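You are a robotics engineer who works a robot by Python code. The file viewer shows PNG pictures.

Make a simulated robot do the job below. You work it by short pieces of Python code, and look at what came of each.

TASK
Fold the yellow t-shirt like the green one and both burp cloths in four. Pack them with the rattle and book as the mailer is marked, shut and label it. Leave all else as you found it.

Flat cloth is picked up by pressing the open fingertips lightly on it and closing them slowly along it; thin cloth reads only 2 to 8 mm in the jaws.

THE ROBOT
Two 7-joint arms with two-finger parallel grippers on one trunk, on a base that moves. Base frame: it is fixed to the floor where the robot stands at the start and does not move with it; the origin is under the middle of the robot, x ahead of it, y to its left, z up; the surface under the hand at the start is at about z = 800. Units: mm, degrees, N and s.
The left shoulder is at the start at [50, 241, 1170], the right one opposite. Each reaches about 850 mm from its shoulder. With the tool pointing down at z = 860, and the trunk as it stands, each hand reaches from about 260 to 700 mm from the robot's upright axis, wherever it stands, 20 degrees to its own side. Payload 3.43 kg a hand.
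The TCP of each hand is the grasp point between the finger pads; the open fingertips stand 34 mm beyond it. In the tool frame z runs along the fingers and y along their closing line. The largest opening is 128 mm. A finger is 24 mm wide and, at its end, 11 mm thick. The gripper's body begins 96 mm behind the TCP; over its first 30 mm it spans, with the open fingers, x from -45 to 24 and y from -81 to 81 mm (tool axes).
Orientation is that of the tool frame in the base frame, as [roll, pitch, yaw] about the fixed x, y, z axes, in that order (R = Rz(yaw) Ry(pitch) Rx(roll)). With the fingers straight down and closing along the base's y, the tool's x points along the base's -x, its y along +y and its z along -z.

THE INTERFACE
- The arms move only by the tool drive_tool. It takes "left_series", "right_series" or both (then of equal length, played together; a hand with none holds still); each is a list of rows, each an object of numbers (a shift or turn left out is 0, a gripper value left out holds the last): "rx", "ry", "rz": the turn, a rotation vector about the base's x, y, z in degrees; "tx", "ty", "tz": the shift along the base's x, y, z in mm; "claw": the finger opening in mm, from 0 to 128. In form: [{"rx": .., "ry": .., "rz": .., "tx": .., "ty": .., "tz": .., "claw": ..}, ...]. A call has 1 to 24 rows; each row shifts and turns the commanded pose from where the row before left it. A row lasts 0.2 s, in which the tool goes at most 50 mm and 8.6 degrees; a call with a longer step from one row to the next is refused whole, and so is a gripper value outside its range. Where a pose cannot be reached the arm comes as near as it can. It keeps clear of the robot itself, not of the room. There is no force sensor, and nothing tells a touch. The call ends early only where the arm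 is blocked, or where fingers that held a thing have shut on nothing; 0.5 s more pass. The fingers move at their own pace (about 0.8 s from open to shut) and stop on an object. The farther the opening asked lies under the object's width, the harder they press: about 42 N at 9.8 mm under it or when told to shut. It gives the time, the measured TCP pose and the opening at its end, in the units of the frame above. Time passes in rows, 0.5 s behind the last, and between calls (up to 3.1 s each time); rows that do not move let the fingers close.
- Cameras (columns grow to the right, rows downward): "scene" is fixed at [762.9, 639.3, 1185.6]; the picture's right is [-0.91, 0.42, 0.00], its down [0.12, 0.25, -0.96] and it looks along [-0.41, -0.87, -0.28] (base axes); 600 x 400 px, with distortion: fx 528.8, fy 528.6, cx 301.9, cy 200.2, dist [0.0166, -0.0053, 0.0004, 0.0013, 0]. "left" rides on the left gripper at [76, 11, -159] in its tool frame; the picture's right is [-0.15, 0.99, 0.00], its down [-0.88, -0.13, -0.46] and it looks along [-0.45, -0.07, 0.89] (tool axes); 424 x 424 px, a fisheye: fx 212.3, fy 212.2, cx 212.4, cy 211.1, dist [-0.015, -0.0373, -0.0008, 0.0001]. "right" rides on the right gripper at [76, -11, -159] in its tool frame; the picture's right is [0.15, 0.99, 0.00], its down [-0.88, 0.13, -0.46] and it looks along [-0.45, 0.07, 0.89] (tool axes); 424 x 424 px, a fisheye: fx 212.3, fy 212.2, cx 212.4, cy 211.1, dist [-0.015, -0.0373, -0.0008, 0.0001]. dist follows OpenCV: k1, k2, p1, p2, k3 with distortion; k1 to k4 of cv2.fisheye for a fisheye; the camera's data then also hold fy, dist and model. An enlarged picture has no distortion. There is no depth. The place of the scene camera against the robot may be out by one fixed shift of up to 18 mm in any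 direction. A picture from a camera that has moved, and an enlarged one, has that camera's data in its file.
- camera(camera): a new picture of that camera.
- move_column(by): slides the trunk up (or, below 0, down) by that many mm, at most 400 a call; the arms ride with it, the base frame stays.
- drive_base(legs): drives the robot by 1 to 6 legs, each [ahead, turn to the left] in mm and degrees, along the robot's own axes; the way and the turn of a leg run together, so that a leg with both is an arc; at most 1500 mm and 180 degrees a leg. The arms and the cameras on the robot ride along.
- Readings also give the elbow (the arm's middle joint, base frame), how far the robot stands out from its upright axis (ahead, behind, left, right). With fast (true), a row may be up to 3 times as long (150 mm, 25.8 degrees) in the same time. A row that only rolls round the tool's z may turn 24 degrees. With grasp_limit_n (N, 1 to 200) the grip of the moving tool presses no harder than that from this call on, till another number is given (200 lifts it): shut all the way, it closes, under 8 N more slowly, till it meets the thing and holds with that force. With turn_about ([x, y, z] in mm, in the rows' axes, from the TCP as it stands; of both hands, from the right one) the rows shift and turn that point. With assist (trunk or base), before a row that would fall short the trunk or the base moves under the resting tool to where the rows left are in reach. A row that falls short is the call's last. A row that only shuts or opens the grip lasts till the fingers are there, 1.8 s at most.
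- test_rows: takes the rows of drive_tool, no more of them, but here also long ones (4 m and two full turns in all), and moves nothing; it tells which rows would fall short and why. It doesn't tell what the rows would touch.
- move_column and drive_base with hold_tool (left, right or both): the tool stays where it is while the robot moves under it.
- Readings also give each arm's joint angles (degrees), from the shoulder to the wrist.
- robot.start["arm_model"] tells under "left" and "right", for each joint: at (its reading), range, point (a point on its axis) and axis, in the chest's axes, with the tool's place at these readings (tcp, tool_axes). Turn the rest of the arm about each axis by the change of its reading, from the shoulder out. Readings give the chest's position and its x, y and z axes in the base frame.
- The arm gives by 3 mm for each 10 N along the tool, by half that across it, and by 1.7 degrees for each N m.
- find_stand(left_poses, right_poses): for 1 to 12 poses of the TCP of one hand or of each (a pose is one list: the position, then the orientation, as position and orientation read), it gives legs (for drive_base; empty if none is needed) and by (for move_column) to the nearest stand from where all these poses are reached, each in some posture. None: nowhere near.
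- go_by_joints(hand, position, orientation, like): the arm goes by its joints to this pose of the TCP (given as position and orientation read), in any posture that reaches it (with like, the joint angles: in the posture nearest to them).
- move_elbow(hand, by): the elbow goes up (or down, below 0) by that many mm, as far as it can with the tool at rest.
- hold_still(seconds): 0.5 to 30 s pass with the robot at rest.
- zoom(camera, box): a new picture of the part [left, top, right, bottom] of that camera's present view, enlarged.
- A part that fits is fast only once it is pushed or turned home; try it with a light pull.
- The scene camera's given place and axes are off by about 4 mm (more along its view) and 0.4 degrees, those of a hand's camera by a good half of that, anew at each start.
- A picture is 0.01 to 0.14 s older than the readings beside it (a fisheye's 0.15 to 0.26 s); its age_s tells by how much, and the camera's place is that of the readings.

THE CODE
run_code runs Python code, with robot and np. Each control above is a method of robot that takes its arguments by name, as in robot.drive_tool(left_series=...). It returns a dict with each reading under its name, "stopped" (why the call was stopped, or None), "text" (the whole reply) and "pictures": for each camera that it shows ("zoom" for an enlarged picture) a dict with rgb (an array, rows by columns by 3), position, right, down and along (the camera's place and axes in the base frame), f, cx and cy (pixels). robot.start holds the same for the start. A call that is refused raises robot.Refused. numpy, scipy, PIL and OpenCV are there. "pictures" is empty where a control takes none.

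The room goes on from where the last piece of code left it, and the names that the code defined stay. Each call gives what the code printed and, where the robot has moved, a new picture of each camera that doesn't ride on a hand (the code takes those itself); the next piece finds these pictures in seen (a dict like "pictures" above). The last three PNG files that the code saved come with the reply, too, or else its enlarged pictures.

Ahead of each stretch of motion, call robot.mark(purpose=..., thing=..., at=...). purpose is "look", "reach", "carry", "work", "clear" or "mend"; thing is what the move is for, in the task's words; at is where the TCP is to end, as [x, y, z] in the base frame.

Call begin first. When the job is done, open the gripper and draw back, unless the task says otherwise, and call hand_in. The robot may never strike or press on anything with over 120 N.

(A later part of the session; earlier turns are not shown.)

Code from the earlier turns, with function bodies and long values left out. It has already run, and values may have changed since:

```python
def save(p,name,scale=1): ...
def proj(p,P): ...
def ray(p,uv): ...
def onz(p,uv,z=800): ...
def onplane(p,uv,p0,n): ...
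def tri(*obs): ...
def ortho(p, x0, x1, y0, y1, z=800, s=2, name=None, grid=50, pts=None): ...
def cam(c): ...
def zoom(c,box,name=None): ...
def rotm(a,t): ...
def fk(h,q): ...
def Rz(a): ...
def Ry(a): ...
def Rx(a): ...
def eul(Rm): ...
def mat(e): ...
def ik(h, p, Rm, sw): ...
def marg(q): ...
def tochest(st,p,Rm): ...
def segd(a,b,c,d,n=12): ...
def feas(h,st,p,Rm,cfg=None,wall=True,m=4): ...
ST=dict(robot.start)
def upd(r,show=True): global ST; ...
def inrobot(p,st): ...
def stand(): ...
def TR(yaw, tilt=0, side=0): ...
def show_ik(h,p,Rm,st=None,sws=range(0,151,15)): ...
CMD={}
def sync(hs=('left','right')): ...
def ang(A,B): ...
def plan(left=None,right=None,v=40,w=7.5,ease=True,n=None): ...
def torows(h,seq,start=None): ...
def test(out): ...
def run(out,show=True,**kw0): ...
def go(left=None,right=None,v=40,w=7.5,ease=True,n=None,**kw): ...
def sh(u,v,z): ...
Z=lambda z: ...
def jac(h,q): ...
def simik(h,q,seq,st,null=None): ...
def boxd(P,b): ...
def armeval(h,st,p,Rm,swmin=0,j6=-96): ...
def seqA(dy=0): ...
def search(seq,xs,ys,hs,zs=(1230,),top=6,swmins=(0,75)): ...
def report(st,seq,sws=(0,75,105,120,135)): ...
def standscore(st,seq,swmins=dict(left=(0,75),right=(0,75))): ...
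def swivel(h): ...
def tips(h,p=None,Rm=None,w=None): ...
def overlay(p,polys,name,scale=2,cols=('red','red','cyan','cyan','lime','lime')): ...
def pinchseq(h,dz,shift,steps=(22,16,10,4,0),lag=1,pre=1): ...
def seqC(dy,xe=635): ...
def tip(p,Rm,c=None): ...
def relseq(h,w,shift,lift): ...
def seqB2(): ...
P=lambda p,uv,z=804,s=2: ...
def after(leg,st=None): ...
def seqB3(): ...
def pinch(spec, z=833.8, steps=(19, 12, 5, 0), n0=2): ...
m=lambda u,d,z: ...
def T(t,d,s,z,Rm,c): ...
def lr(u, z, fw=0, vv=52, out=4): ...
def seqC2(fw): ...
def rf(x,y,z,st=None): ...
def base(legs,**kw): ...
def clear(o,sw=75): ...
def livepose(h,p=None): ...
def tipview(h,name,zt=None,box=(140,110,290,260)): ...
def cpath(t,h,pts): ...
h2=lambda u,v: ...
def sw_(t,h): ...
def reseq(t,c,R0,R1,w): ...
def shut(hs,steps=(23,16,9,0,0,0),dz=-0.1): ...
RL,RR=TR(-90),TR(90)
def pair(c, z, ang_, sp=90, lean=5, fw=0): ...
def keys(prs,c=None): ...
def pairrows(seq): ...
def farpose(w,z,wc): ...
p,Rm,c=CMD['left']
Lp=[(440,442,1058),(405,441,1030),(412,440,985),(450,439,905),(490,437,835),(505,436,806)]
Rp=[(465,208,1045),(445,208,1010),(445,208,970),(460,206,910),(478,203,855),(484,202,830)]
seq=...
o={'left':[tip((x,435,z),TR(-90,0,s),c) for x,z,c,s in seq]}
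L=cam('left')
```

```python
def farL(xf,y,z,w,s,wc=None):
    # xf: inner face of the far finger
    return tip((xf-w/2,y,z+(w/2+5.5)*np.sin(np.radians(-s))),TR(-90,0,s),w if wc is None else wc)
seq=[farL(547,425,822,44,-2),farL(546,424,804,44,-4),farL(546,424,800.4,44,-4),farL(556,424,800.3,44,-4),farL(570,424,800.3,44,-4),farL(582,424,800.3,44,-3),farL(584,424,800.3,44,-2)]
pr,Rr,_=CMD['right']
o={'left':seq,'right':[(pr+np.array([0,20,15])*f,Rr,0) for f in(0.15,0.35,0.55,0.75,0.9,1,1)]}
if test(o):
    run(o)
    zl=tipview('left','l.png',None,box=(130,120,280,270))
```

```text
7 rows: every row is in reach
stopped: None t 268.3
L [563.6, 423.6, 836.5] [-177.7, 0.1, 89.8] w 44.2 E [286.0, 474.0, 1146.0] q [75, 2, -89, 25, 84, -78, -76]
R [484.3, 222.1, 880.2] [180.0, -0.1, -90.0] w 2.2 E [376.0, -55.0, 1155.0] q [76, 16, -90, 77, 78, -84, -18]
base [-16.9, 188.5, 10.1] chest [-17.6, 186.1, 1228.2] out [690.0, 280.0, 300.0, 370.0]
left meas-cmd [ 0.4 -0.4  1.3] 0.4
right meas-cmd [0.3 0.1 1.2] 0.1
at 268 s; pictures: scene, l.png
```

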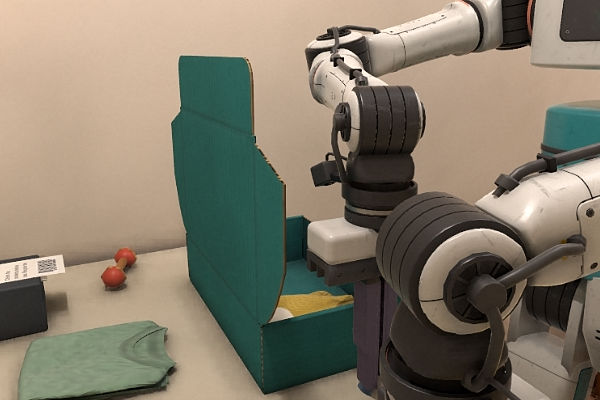

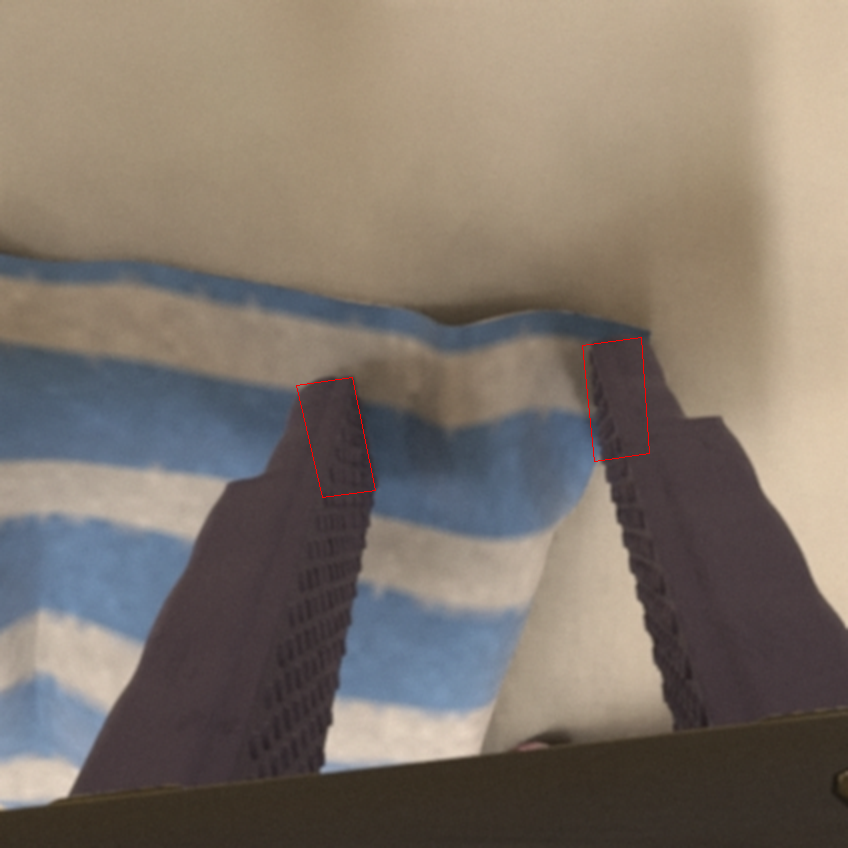

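```python
Rm=TR(-108); d=np.array([np.cos(np.radians(-18)),np.sin(np.radians(-18)),0]); F=np.array([586.5,426.5,0.]); c0=F-27.5*d
seq=[tip((562,425,806),TR(-93,0,-1.5),44),tip(c0*0.6+0.4*np.array([562,425,0])+Z(807),TR(-101,0,-0.5),44),tip(c0+Z(805),Rm,44),tip(c0+Z(799.8),Rm,44)]
seq+=[tip(c0-d*s+Z(z),Rm,c) for s,z,c in[(1,799.7,36),(4,799.7,27),(8,799.7,18),(12,799.7,9),(15,799.7,0),(16,799.8,0),(16,800.1,0),(16,800.6,0)]]
o={'left':seq}
if test(o):
    run(o)
    zl=tipview('left','l.png',None,box=(130,120,280,270))
```

```text
12 rows: every row is in reach
stopped: None t 270.8
L [545.6, 438.7, 835.9] [179.8, -0.1, 71.9] w 2.9 E [271.0, 537.0, 1147.0] q [75, 14, -92, 46, 83, -76, -84]
R [484.3, 222.0, 880.1] [180.0, -0.1, -90.0] w 2.2 E [376.0, -55.0, 1155.0] q [76, 16, -90, 77, 78, -84, -18]
base [-16.9, 188.5, 10.1] chest [-17.6, 186.2, 1227.7] out [670.0, 280.0, 360.0, 370.0]
left meas-cmd [ 0.5 -1.2  1.3] 0.2
at 271 s; pictures: scene, l.png
```

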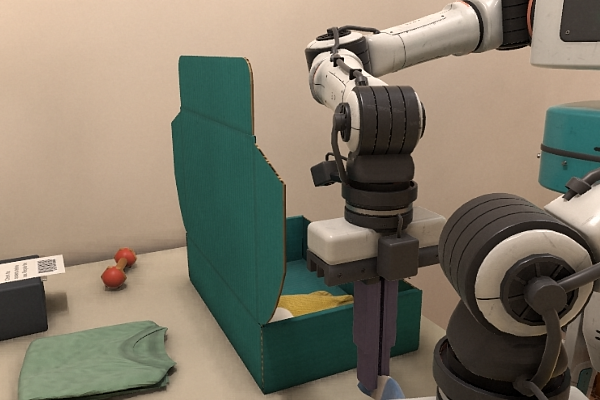

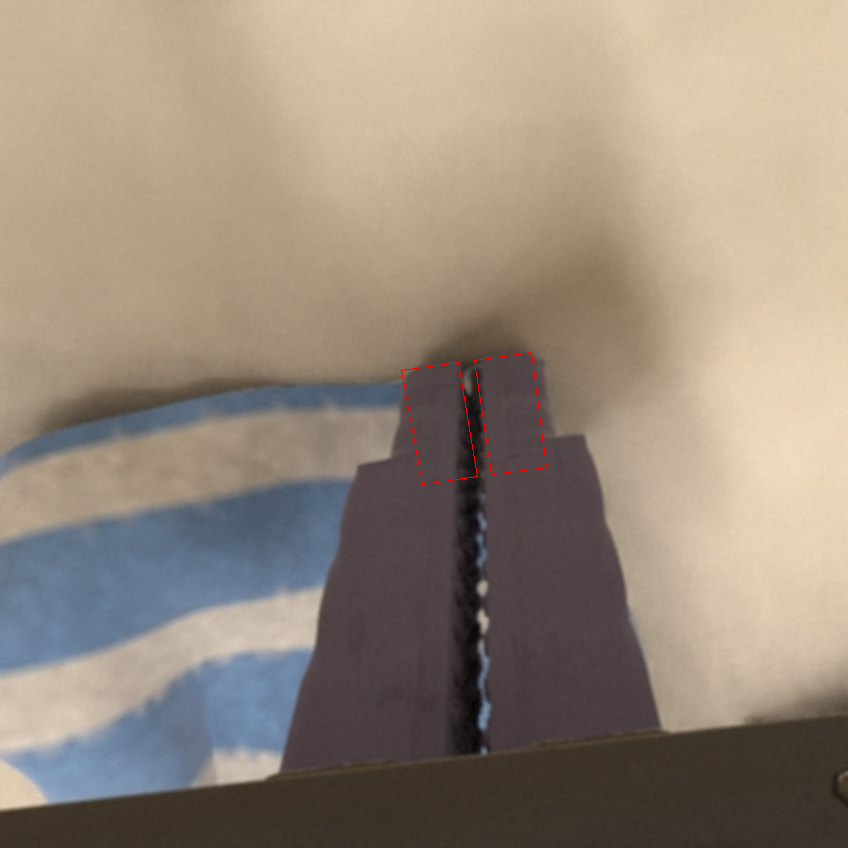

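```python
o=plan(left=[tip((528,440,870),TR(-100)),tip((497,442,975),RL),tip((492,443,1058),RL)],right=[tip((484,216,890),RR),tip((488,207,975),RR),tip((492,202,1058),RR)],v=[30,38,32])
clear(o)
if test(o):
    robot.mark(purpose='mend',thing='blue burp cloth',at=[492,322,1092])
    run(o)
save(zoom('scene',[300,150,600,400]),'s.png',1.5)
zl=tipview('left','l.png',None,box=(160,110,270,220)); zr=tipview('right','r.png',None,box=(160,110,270,220))
```

```text
left [166, 170, 178, 163, 147, 140, 138, 140, 141] frame
right [48, 57, 60, 58, 61, 72, 90, 113, 124] flap
9 rows: every row is in reach
stopped: None t 273.3
L [492.1, 442.5, 1092.3] [-179.8, -0.1, 90.0] w 2.6 E [246.0, 603.0, 1268.0] q [98, 27, -83, 73, 94, -102, -53]
R [492.1, 202.0, 1093.1] [180.0, -0.1, -90.0] w 2.2 E [382.0, -68.0, 1258.0] q [95, 18, -79, 79, 92, -104, -18]
base [-16.9, 188.5, 10.1] chest [-17.5, 186.3, 1228.4] out [620.0, 280.0, 430.0, 390.0]
left meas-cmd [ 0.1 -0.5  0.3] 0.2
right meas-cmd [0.1 0.  1.1] 0.1
at 274 s; pictures: scene, s.png, l.png, r.png
```

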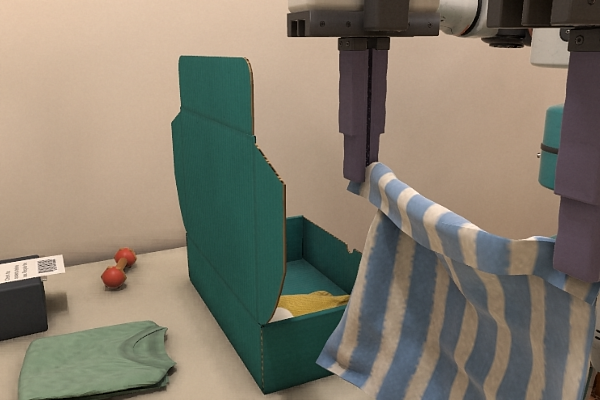

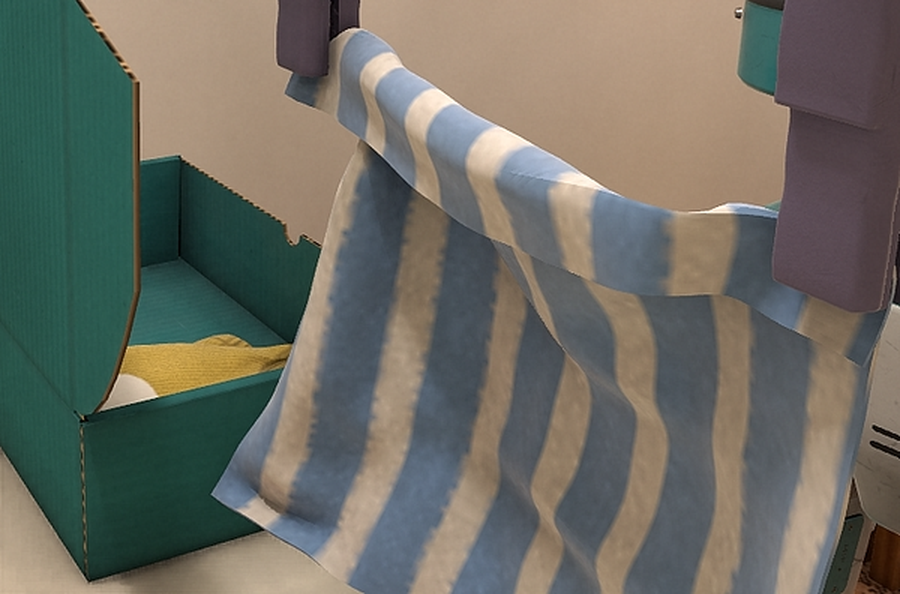

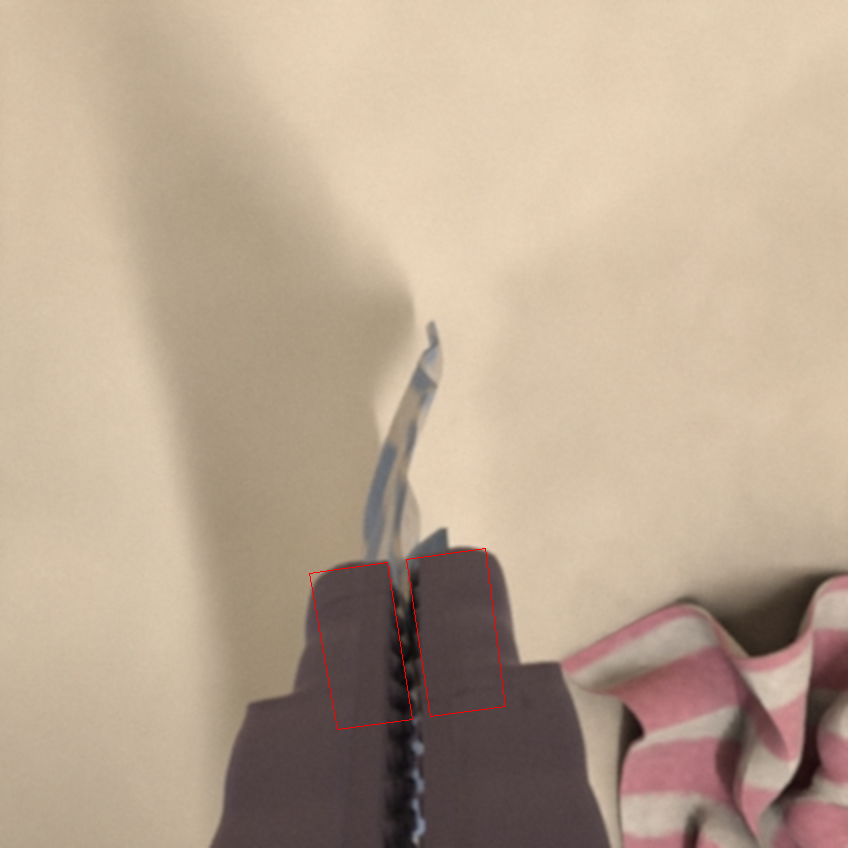

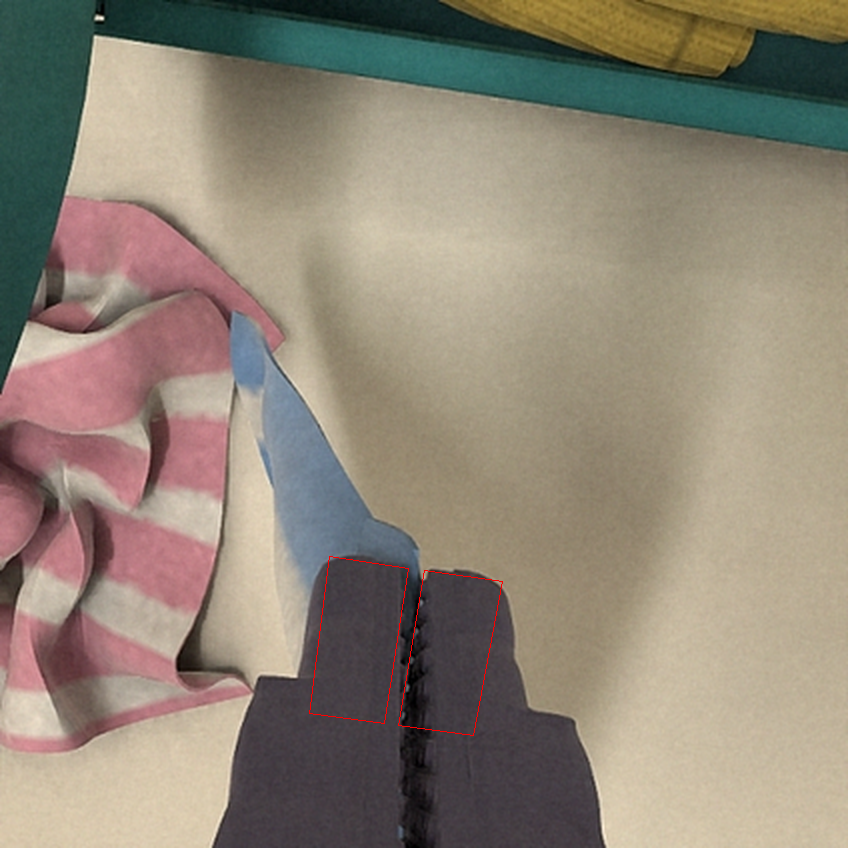

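```python
zs=zoom('scene',[300,150,600,400]); save(zs,'s.png',1.5)
zl=tipview('left','l.png',None,box=(160,110,270,220)); zr=tipview('right','r.png',None,box=(160,110,270,220))
```

```text
at 276 s; pictures: s.png, l.png, r.png
```

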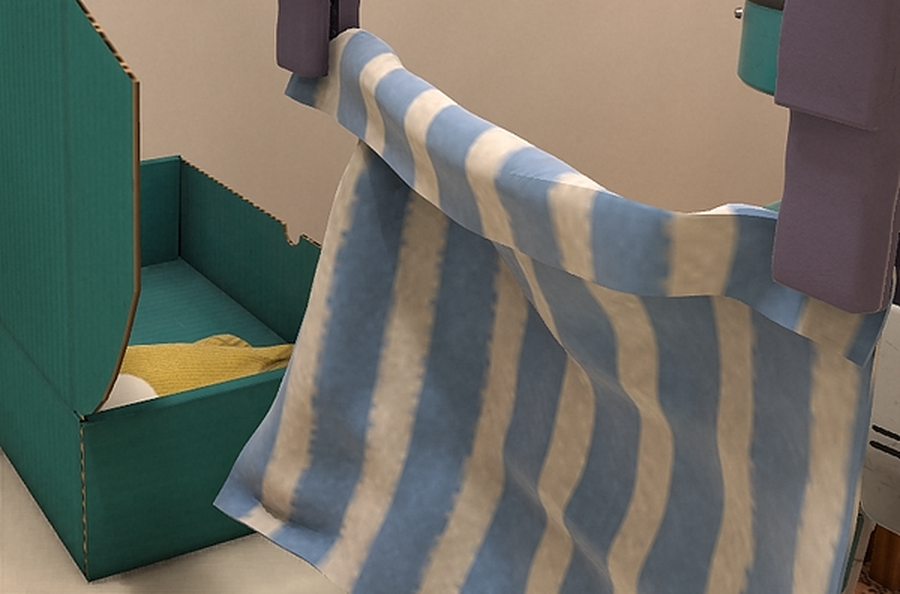

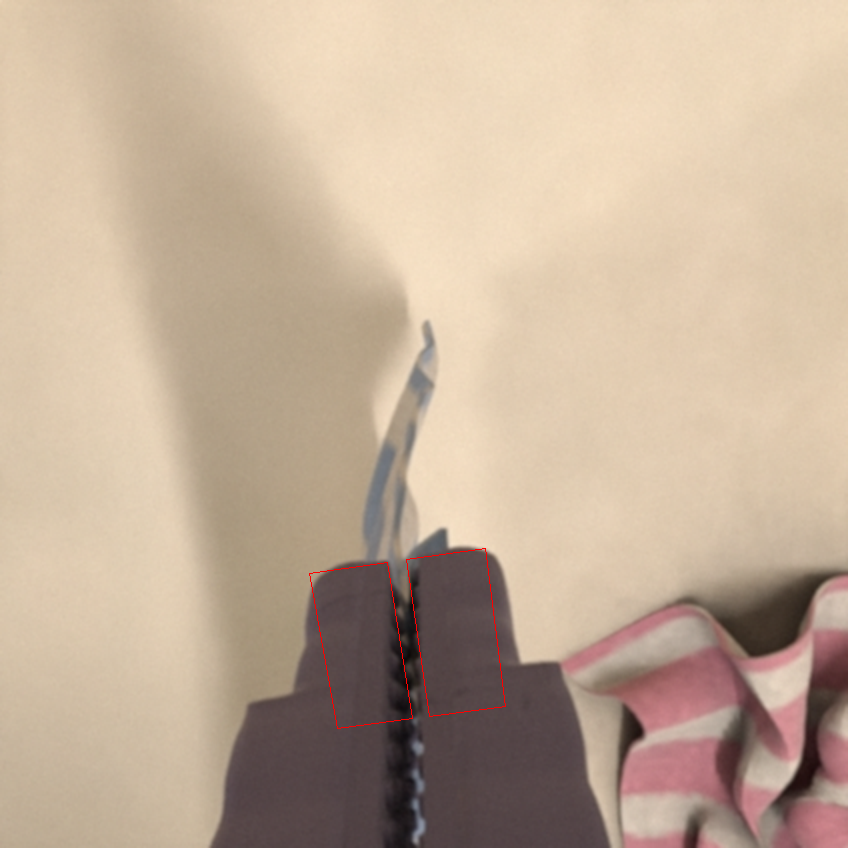

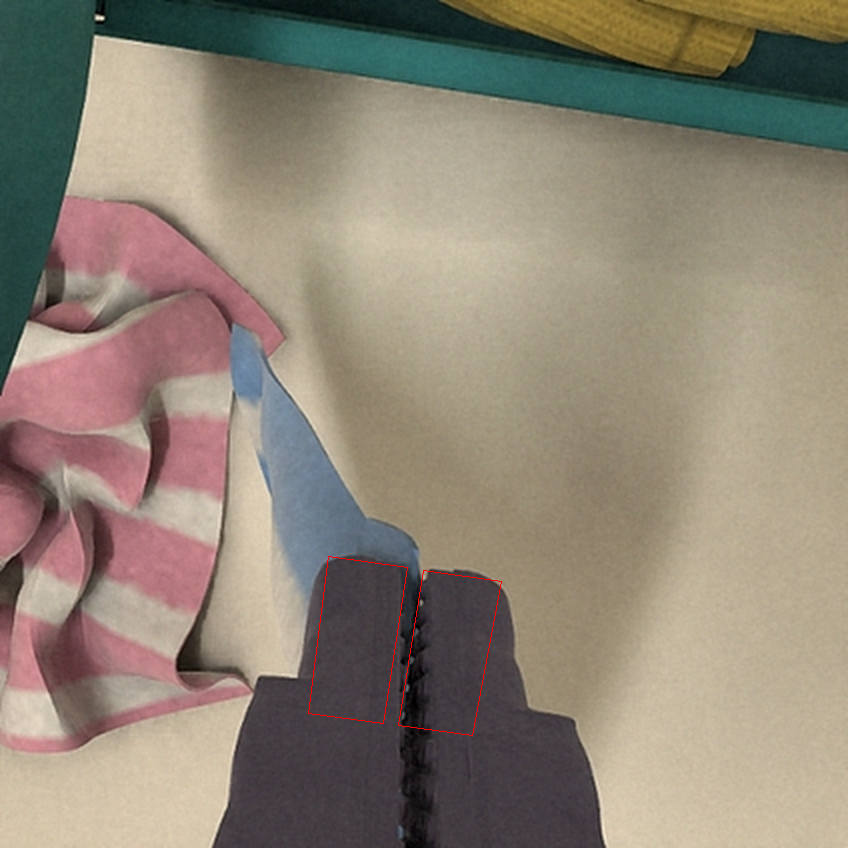

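```python
print(tri((zs,(214/1.5,503/1.5)),(zr,h2(234,324))))
RR2=TR(90,-16)
o=plan(left=[tip((490,447,1056),RL)],right=[tip((490,196,1056),RR2)],v=5,w=5)
if test(o):
    robot.mark(purpose='work',thing='blue burp cloth',at=[490,322,1090])
    run(o)
S=cam('scene')
zs=zoom('scene',[300,150,600,400]); save(zs,'s.png',1.5)
zl=tipview('left','l.png',None,box=(160,110,270,220)); zr=tipview('right','r.png',None,box=(160,130,270,240))
```

```text
(array([537.6, 196.1, 861.9]), array([1., 1.]))
5 rows: every row is in reach
stopped: None t 277.0
L [490.1, 446.4, 1090.3] [-179.8, -0.1, 90.1] w 2.6 E [244.0, 607.0, 1266.0] q [97, 28, -83, 74, 94, -102, -53]
R [489.7, 205.2, 1090.0] [-179.9, -16.0, -90.0] w 2.2 E [374.0, -7.0, 1300.0] q [104, 7, -94, 68, 98, -108, -20]
base [-16.9, 188.5, 10.1] chest [-17.4, 186.2, 1227.9] out [610.0, 280.0, 430.0, 320.0]
left meas-cmd [ 0.1 -0.6  0.3] 0.2
right meas-cmd [-0.3 -0.2  1.3] 0.1
at 278 s; pictures: scene, s.png, l.png, r.png
```

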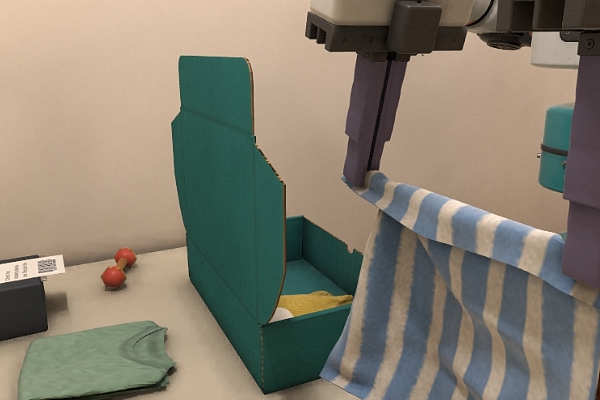

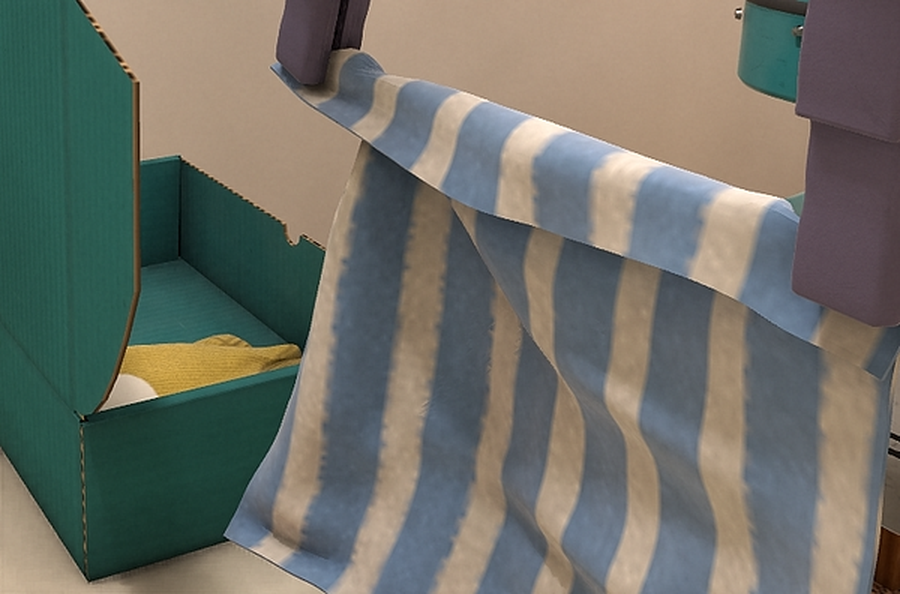

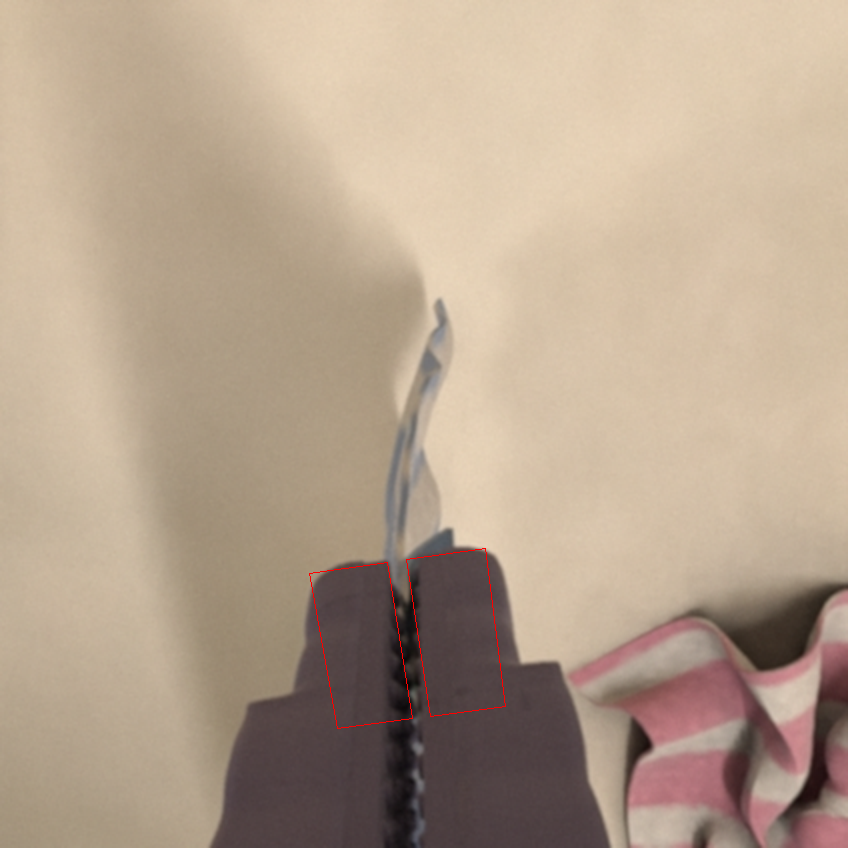

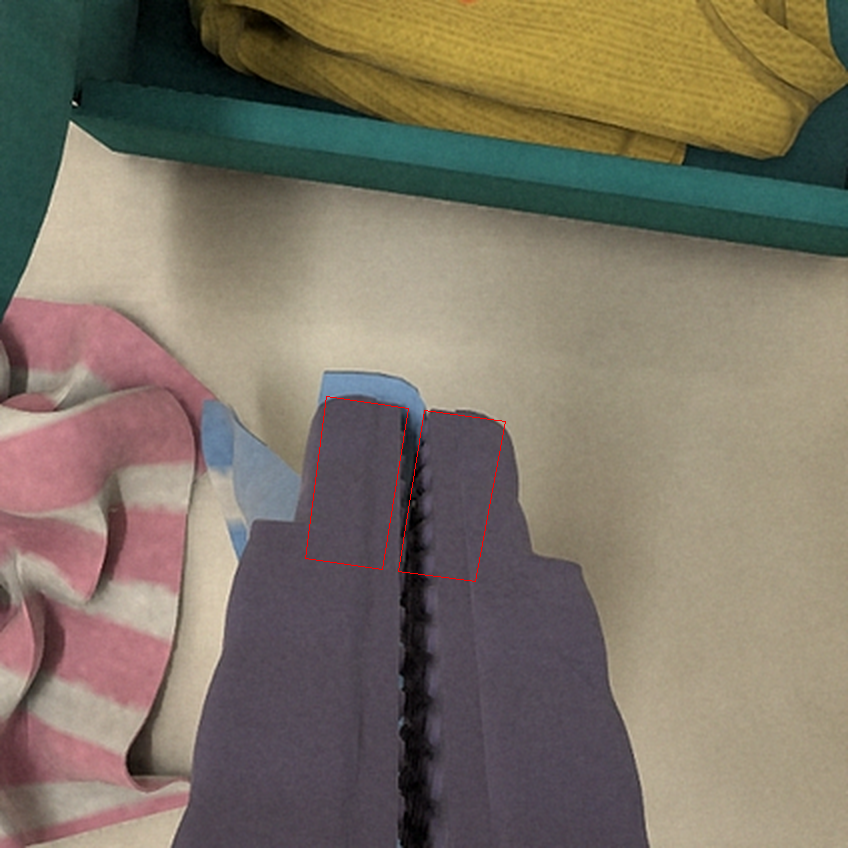

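```python
zs=zoom('scene',[300,150,600,400]); zr=zoom('right',[160,130,270,240]); zl=zoom('left',[160,110,270,220])
print(tri((zs,(225/1.5,535/1.5)),(zr,h2(203,402))))
for z in(820,830,840): print(P(zl,(440,298),z))
a=zoom('scene',[335,160,425,250]); save(a,'a.png',2); save(zs,'s.png',1.5); save(zr,'r.png',2)
```

```text
(array([535.3, 199.6, 846.9]), array([0.5, 0.5]))
[502.2 455.5 820. ]
[502.2 457.  830. ]
[502.3 458.6 840. ]
at 278 s; pictures: a.png, s.png, r.png
```

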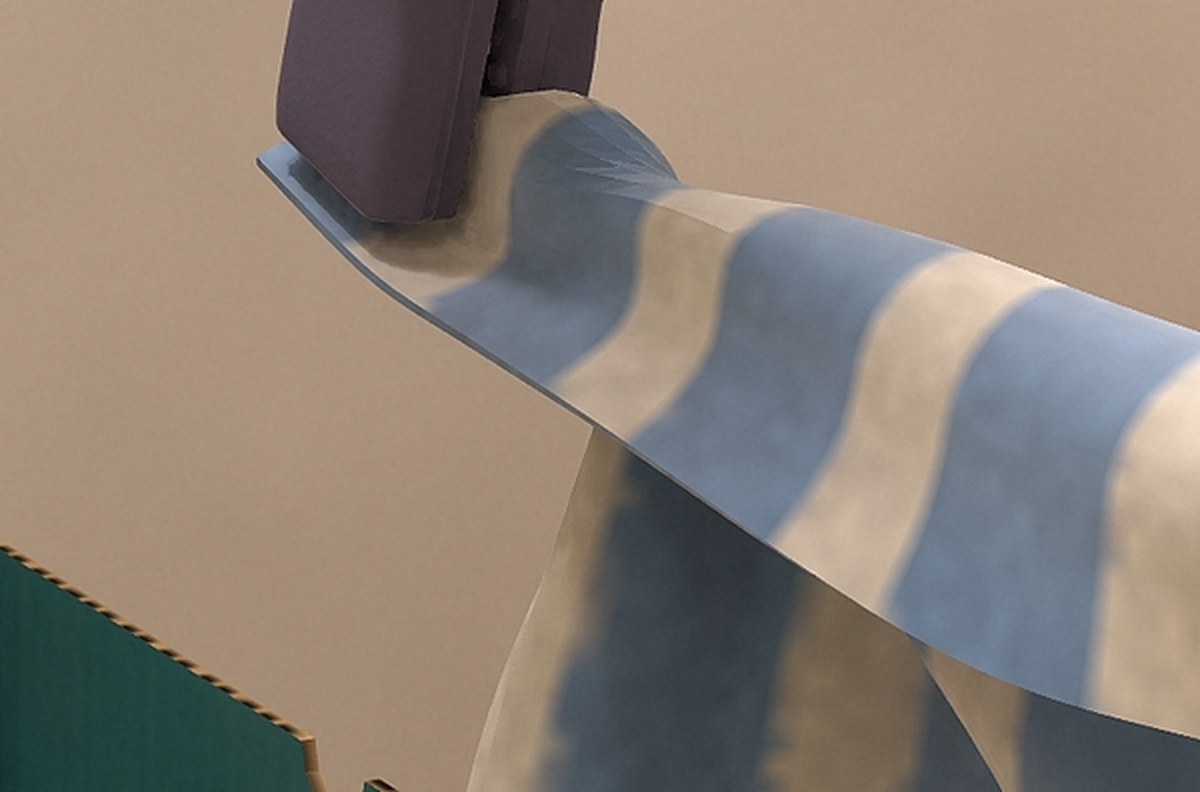

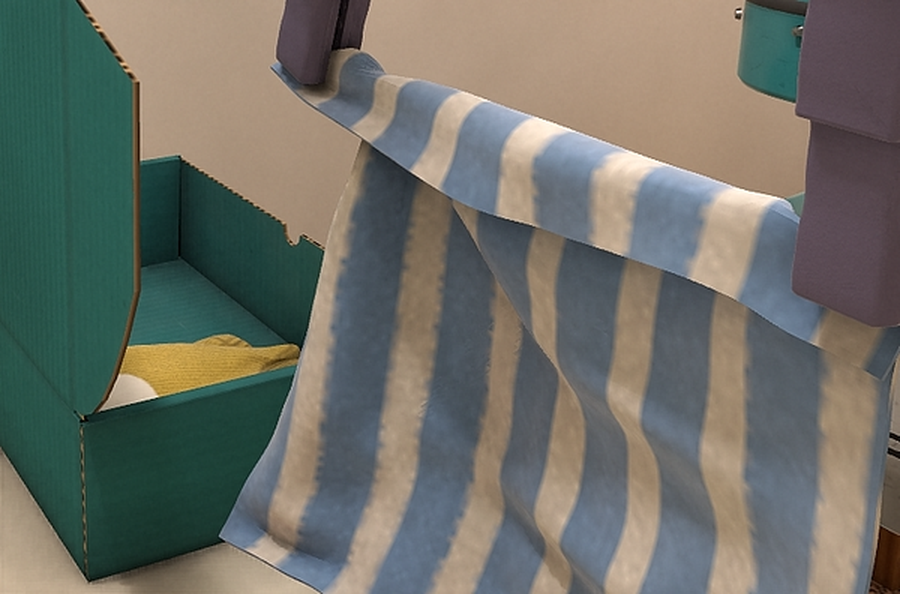

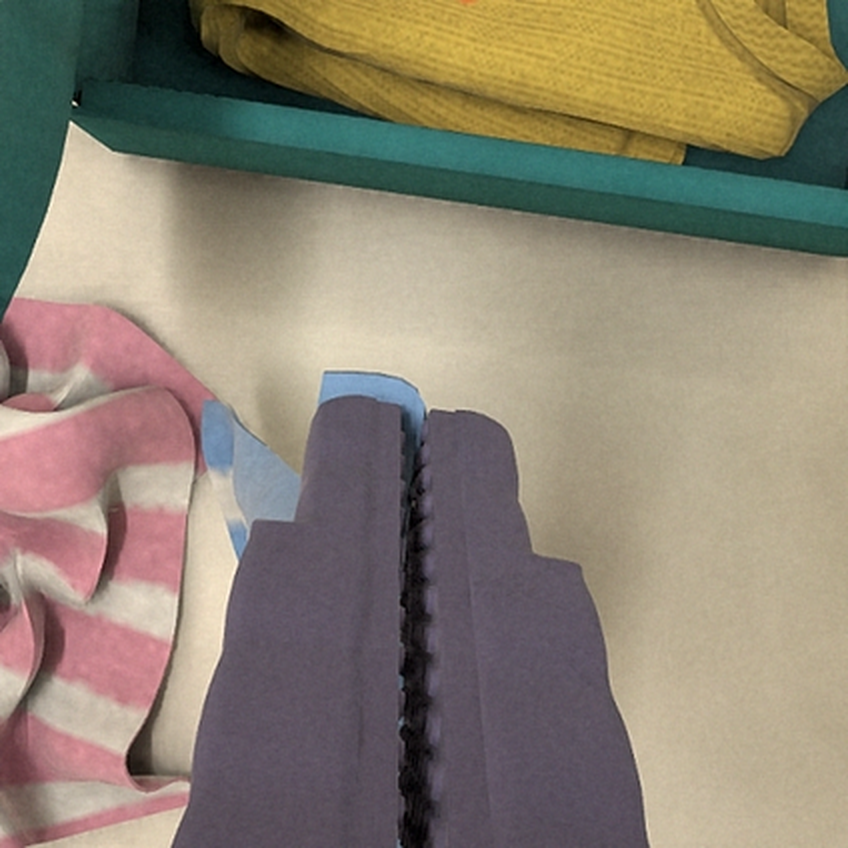

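```python
robot.mark(purpose='mend',thing='blue burp cloth',at=[455,205,836])
Lp=[(400,446,1058),(338,445,1040),(340,445,1000),(385,444,915),(430,443,855),(452,442,830)]
Rp=[(400,199,1050,-12),(338,200,1028,-10),(340,201,985,-8),(385,202,900,-4),(432,203,830,0),(455,203,803,0)]
o=plan(left=[tip(p,RL) for p in Lp],right=[tip(p[:3],TR(90,p[3])) for p in Rp],v=[32,26,28,36,32,22])
clear(o)
if test(o):
    run(o)
    seq=[(456,801.3,12,1),(461,801.3,23,2),(467,801.6,34,3),(473,802,44,4),(482,802.2,44,4),(492,802.2,44,4),(492,816,44,3),(488,842,44,0)]
    pl,Rl,_=CMD['left']
    o={'right':[tip((x,205,z),TR(90,0,s),c) for x,z,c,s in seq],'left':[(pl+np.array([30,-6,0])*f,Rl,0) for f in(0.05,0.2,0.4,0.6,0.8,0.95,1,1)]}
    run(o)
    zr=tipview('right','r.png',803,box=(130,110,330,310)); R_=cam('right'); ortho(R_,280,560,130,400,803,3,'o.png')
```

```text
left [124, 102, 86, 72, 60, 55, 52, 53, 60, 72, 81, 95, 105, 116, 121] frame
right [151, 165, 182, 195, 184, 180, 156, 137, 126, 127, 129, 109, 88, 72, 65] flap
15 rows: every row is in reach
stopped: None t 281.1
L [452.0, 441.4, 863.7] [-179.7, -0.1, 90.1] w 2.6 E [223.0, 625.0, 1159.0] q [75, 32, -92, 84, 79, -80, -48]
R [455.7, 202.3, 837.9] [179.9, 0.1, -90.1] w 2.2 E [379.0, -70.0, 1177.0] q [81, 19, -106, 84, 83, -70, -12]
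base [-16.9, 188.5, 10.1] chest [-17.6, 186.3, 1227.9] out [580.0, 280.0, 450.0, 390.0]
left meas-cmd [ 0.  -0.6 -0.3] 0.3
right meas-cmd [ 0.7 -0.7  0.9] 0.2
stopped: None t 283.3
L [482.1, 435.6, 863.6] [-179.7, -0.2, 90.1] w 2.6 E [240.0, 602.0, 1158.0] q [75, 27, -91, 74, 79, -80, -52]
R [488.0, 204.9, 877.2] [179.9, 0.0, -89.8] w 44.2 E [382.0, -64.0, 1197.0] q [84, 18, -104, 79, 88, -74, -18]
base [-16.9, 188.5, 10.1] chest [-17.2, 186.4, 1230.4] out [600.0, 280.0, 430.0, 380.0]
right meas-cmd [ 0.  -0.1  1.2] 0.2
left meas-cmd [ 0.1 -0.4 -0.4] 0.4
at 283 s; pictures: scene, r.png, o.png
```

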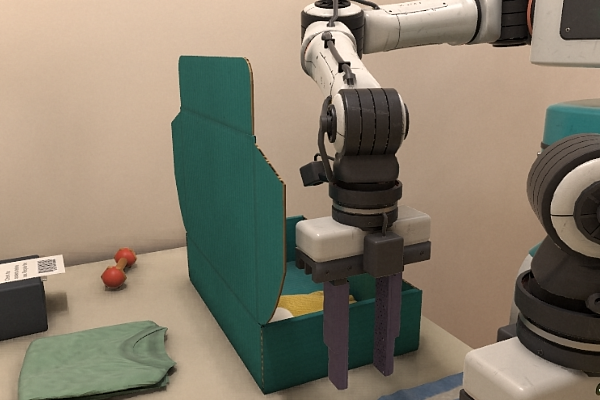

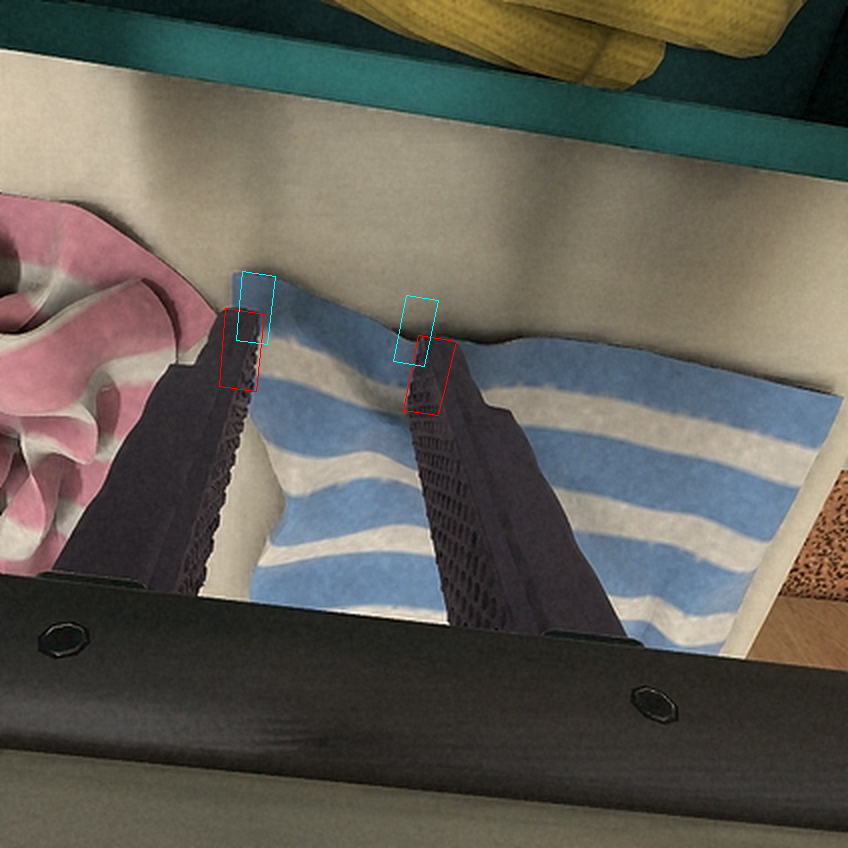

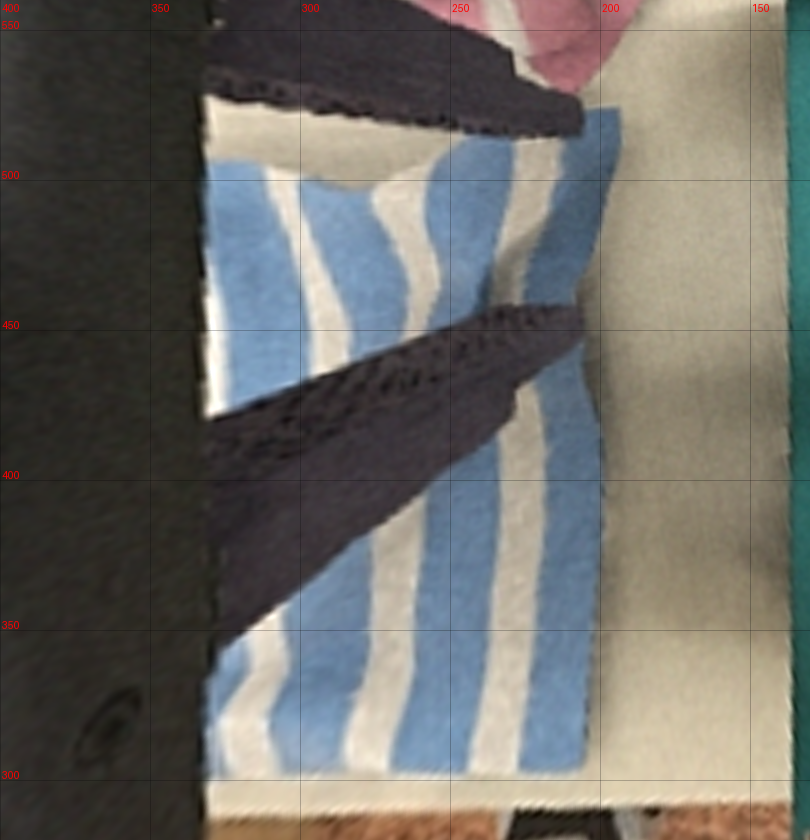

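```python
Rm=TR(88)
seq=[(490,816,42),(490.5,803,42),(490.5,799.9,42),(490.5,799.8,34),(490,799.8,26),(489,799.8,17),(488,799.8,8),(487,799.8,0),(487,799.9,0),(487,800.1,0),(487,800.6,0)]
run({'right':[tip((x,209.5,z),Rm,c) for x,z,c in seq]})
zr=tipview('right','r0.png',None,box=(150,120,290,260))
if 1.5<ST['right_width']<8:
    o=plan(left=[tip((484,440,880),RL),tip((488,445,975),RL),tip((490,447,1056),RL)],right=[tip((486,207,870),RR),tip((488,203,975),RR),tip((490,200,1056),RR)],v=[30,38,32])
    if test(o):
        robot.mark(purpose='work',thing='blue burp cloth',at=[490,323,1090])
        run(o)
        S=cam('scene'); zs=zoom('scene',[300,150,600,400]); save(zs,'s.png',1.5); zr=tipview('right','r.png',None,box=(160,110,270,220))
```

```text
stopped: None t 295.6
L [481.9, 435.6, 864.1] [-179.8, -0.2, 90.1] w 2.6 E [240.0, 602.0, 1158.0] q [75, 27, -91, 74, 79, -80, -52]
R [487.2, 209.4, 836.1] [-179.7, 0.1, -92.0] w 2.6 E [379.0, -53.0, 1172.0] q [80, 16, -105, 75, 84, -71, -16]
base [-16.9, 188.5, 10.1] chest [-17.6, 186.3, 1230.4] out [600.0, 280.0, 430.0, 370.0]
right meas-cmd [ 0.2 -0.1  1.5] 0.3
9 rows: every row is in reach
stopped: None t 297.9
L [490.0, 445.5, 1090.7] [-179.8, 0.0, 90.1] w 2.6 E [245.0, 606.0, 1263.0] q [96, 28, -82, 74, 93, -102, -53]
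R [489.6, 200.2, 1091.8] [-179.9, 0.2, -89.9] w 2.6 E [375.0, -77.0, 1297.0] q [103, 20, -92, 81, 102, -95, -19]
base [-16.9, 188.5, 10.1] chest [-17.5, 186.3, 1228.5] out [610.0, 280.0, 430.0, 390.0]
left meas-cmd [ 0.  -1.5  0.7] 0.2
right meas-cmd [-0.4  0.2  1.8] 0.2
at 299 s; pictures: scene, r0.png, s.png, r.png
```

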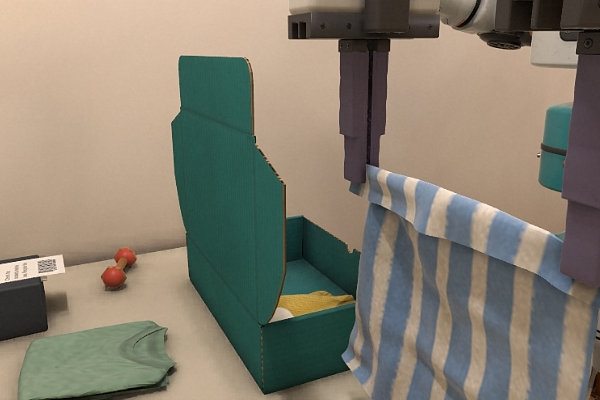

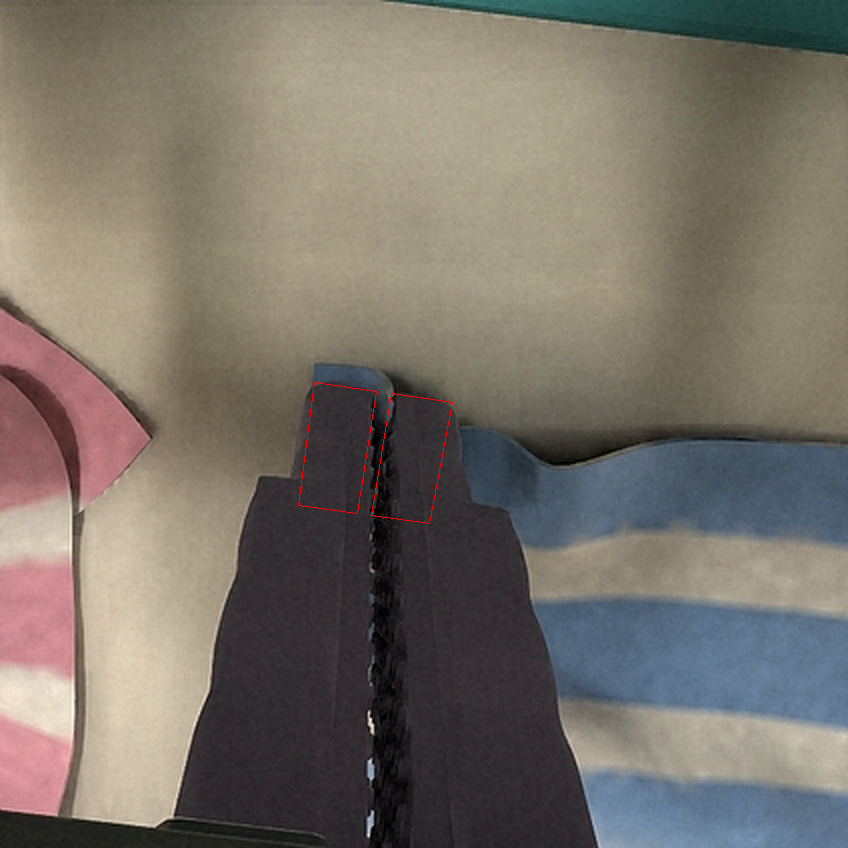

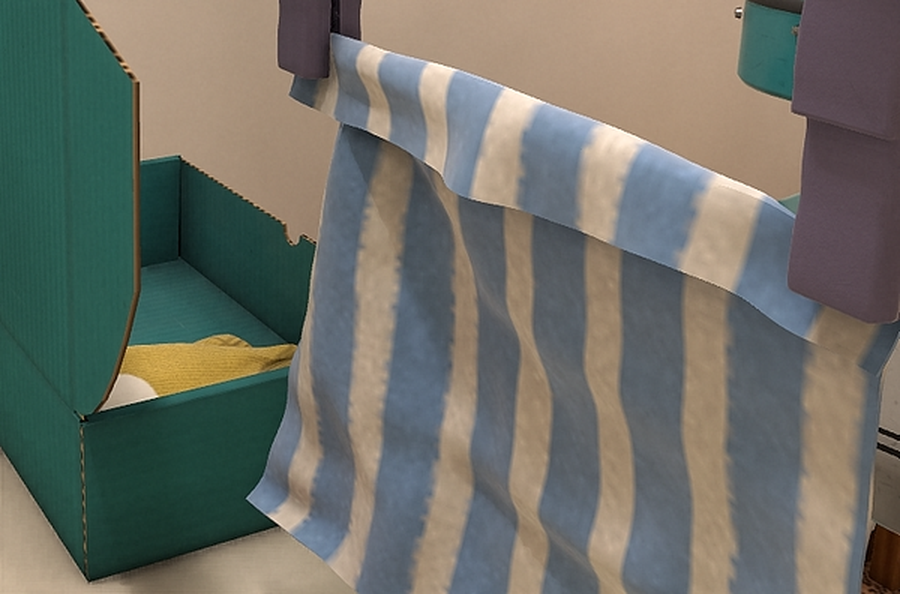

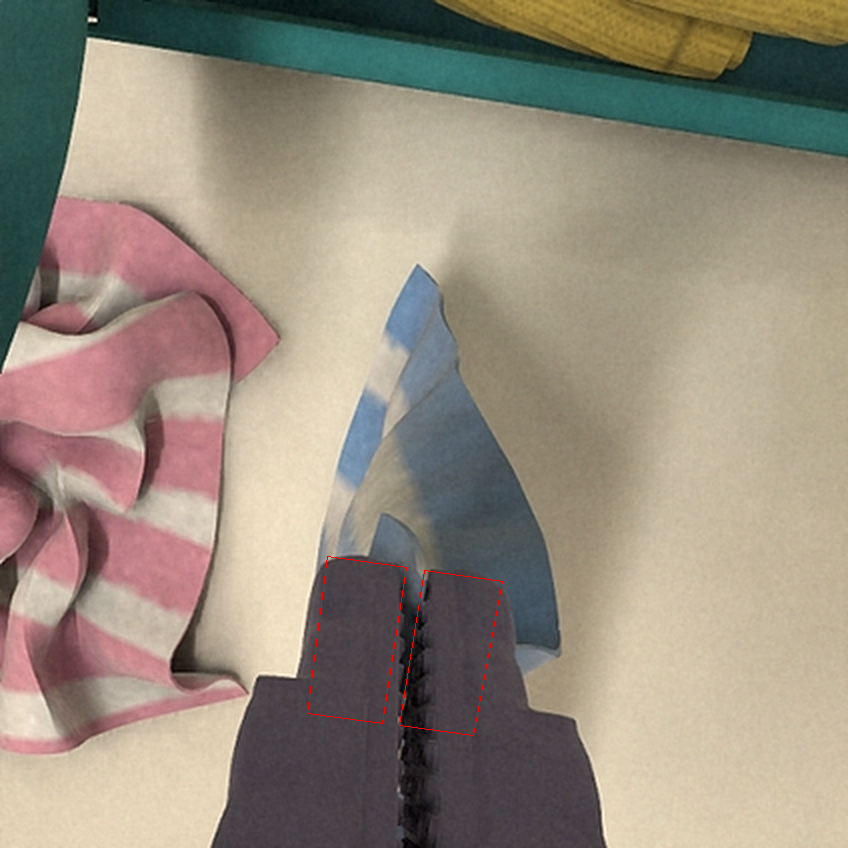

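```python
zs=zoom('scene',[300,150,600,400]); zr=zoom('right',[160,110,270,220]); zl=zoom('left',[160,110,270,220])
save(zs,'s.png',1.5); save(zr,'r.png',2); save(zl,'l.png',2)
```

```text
at 301 s; pictures: s.png, r.png, l.png
```

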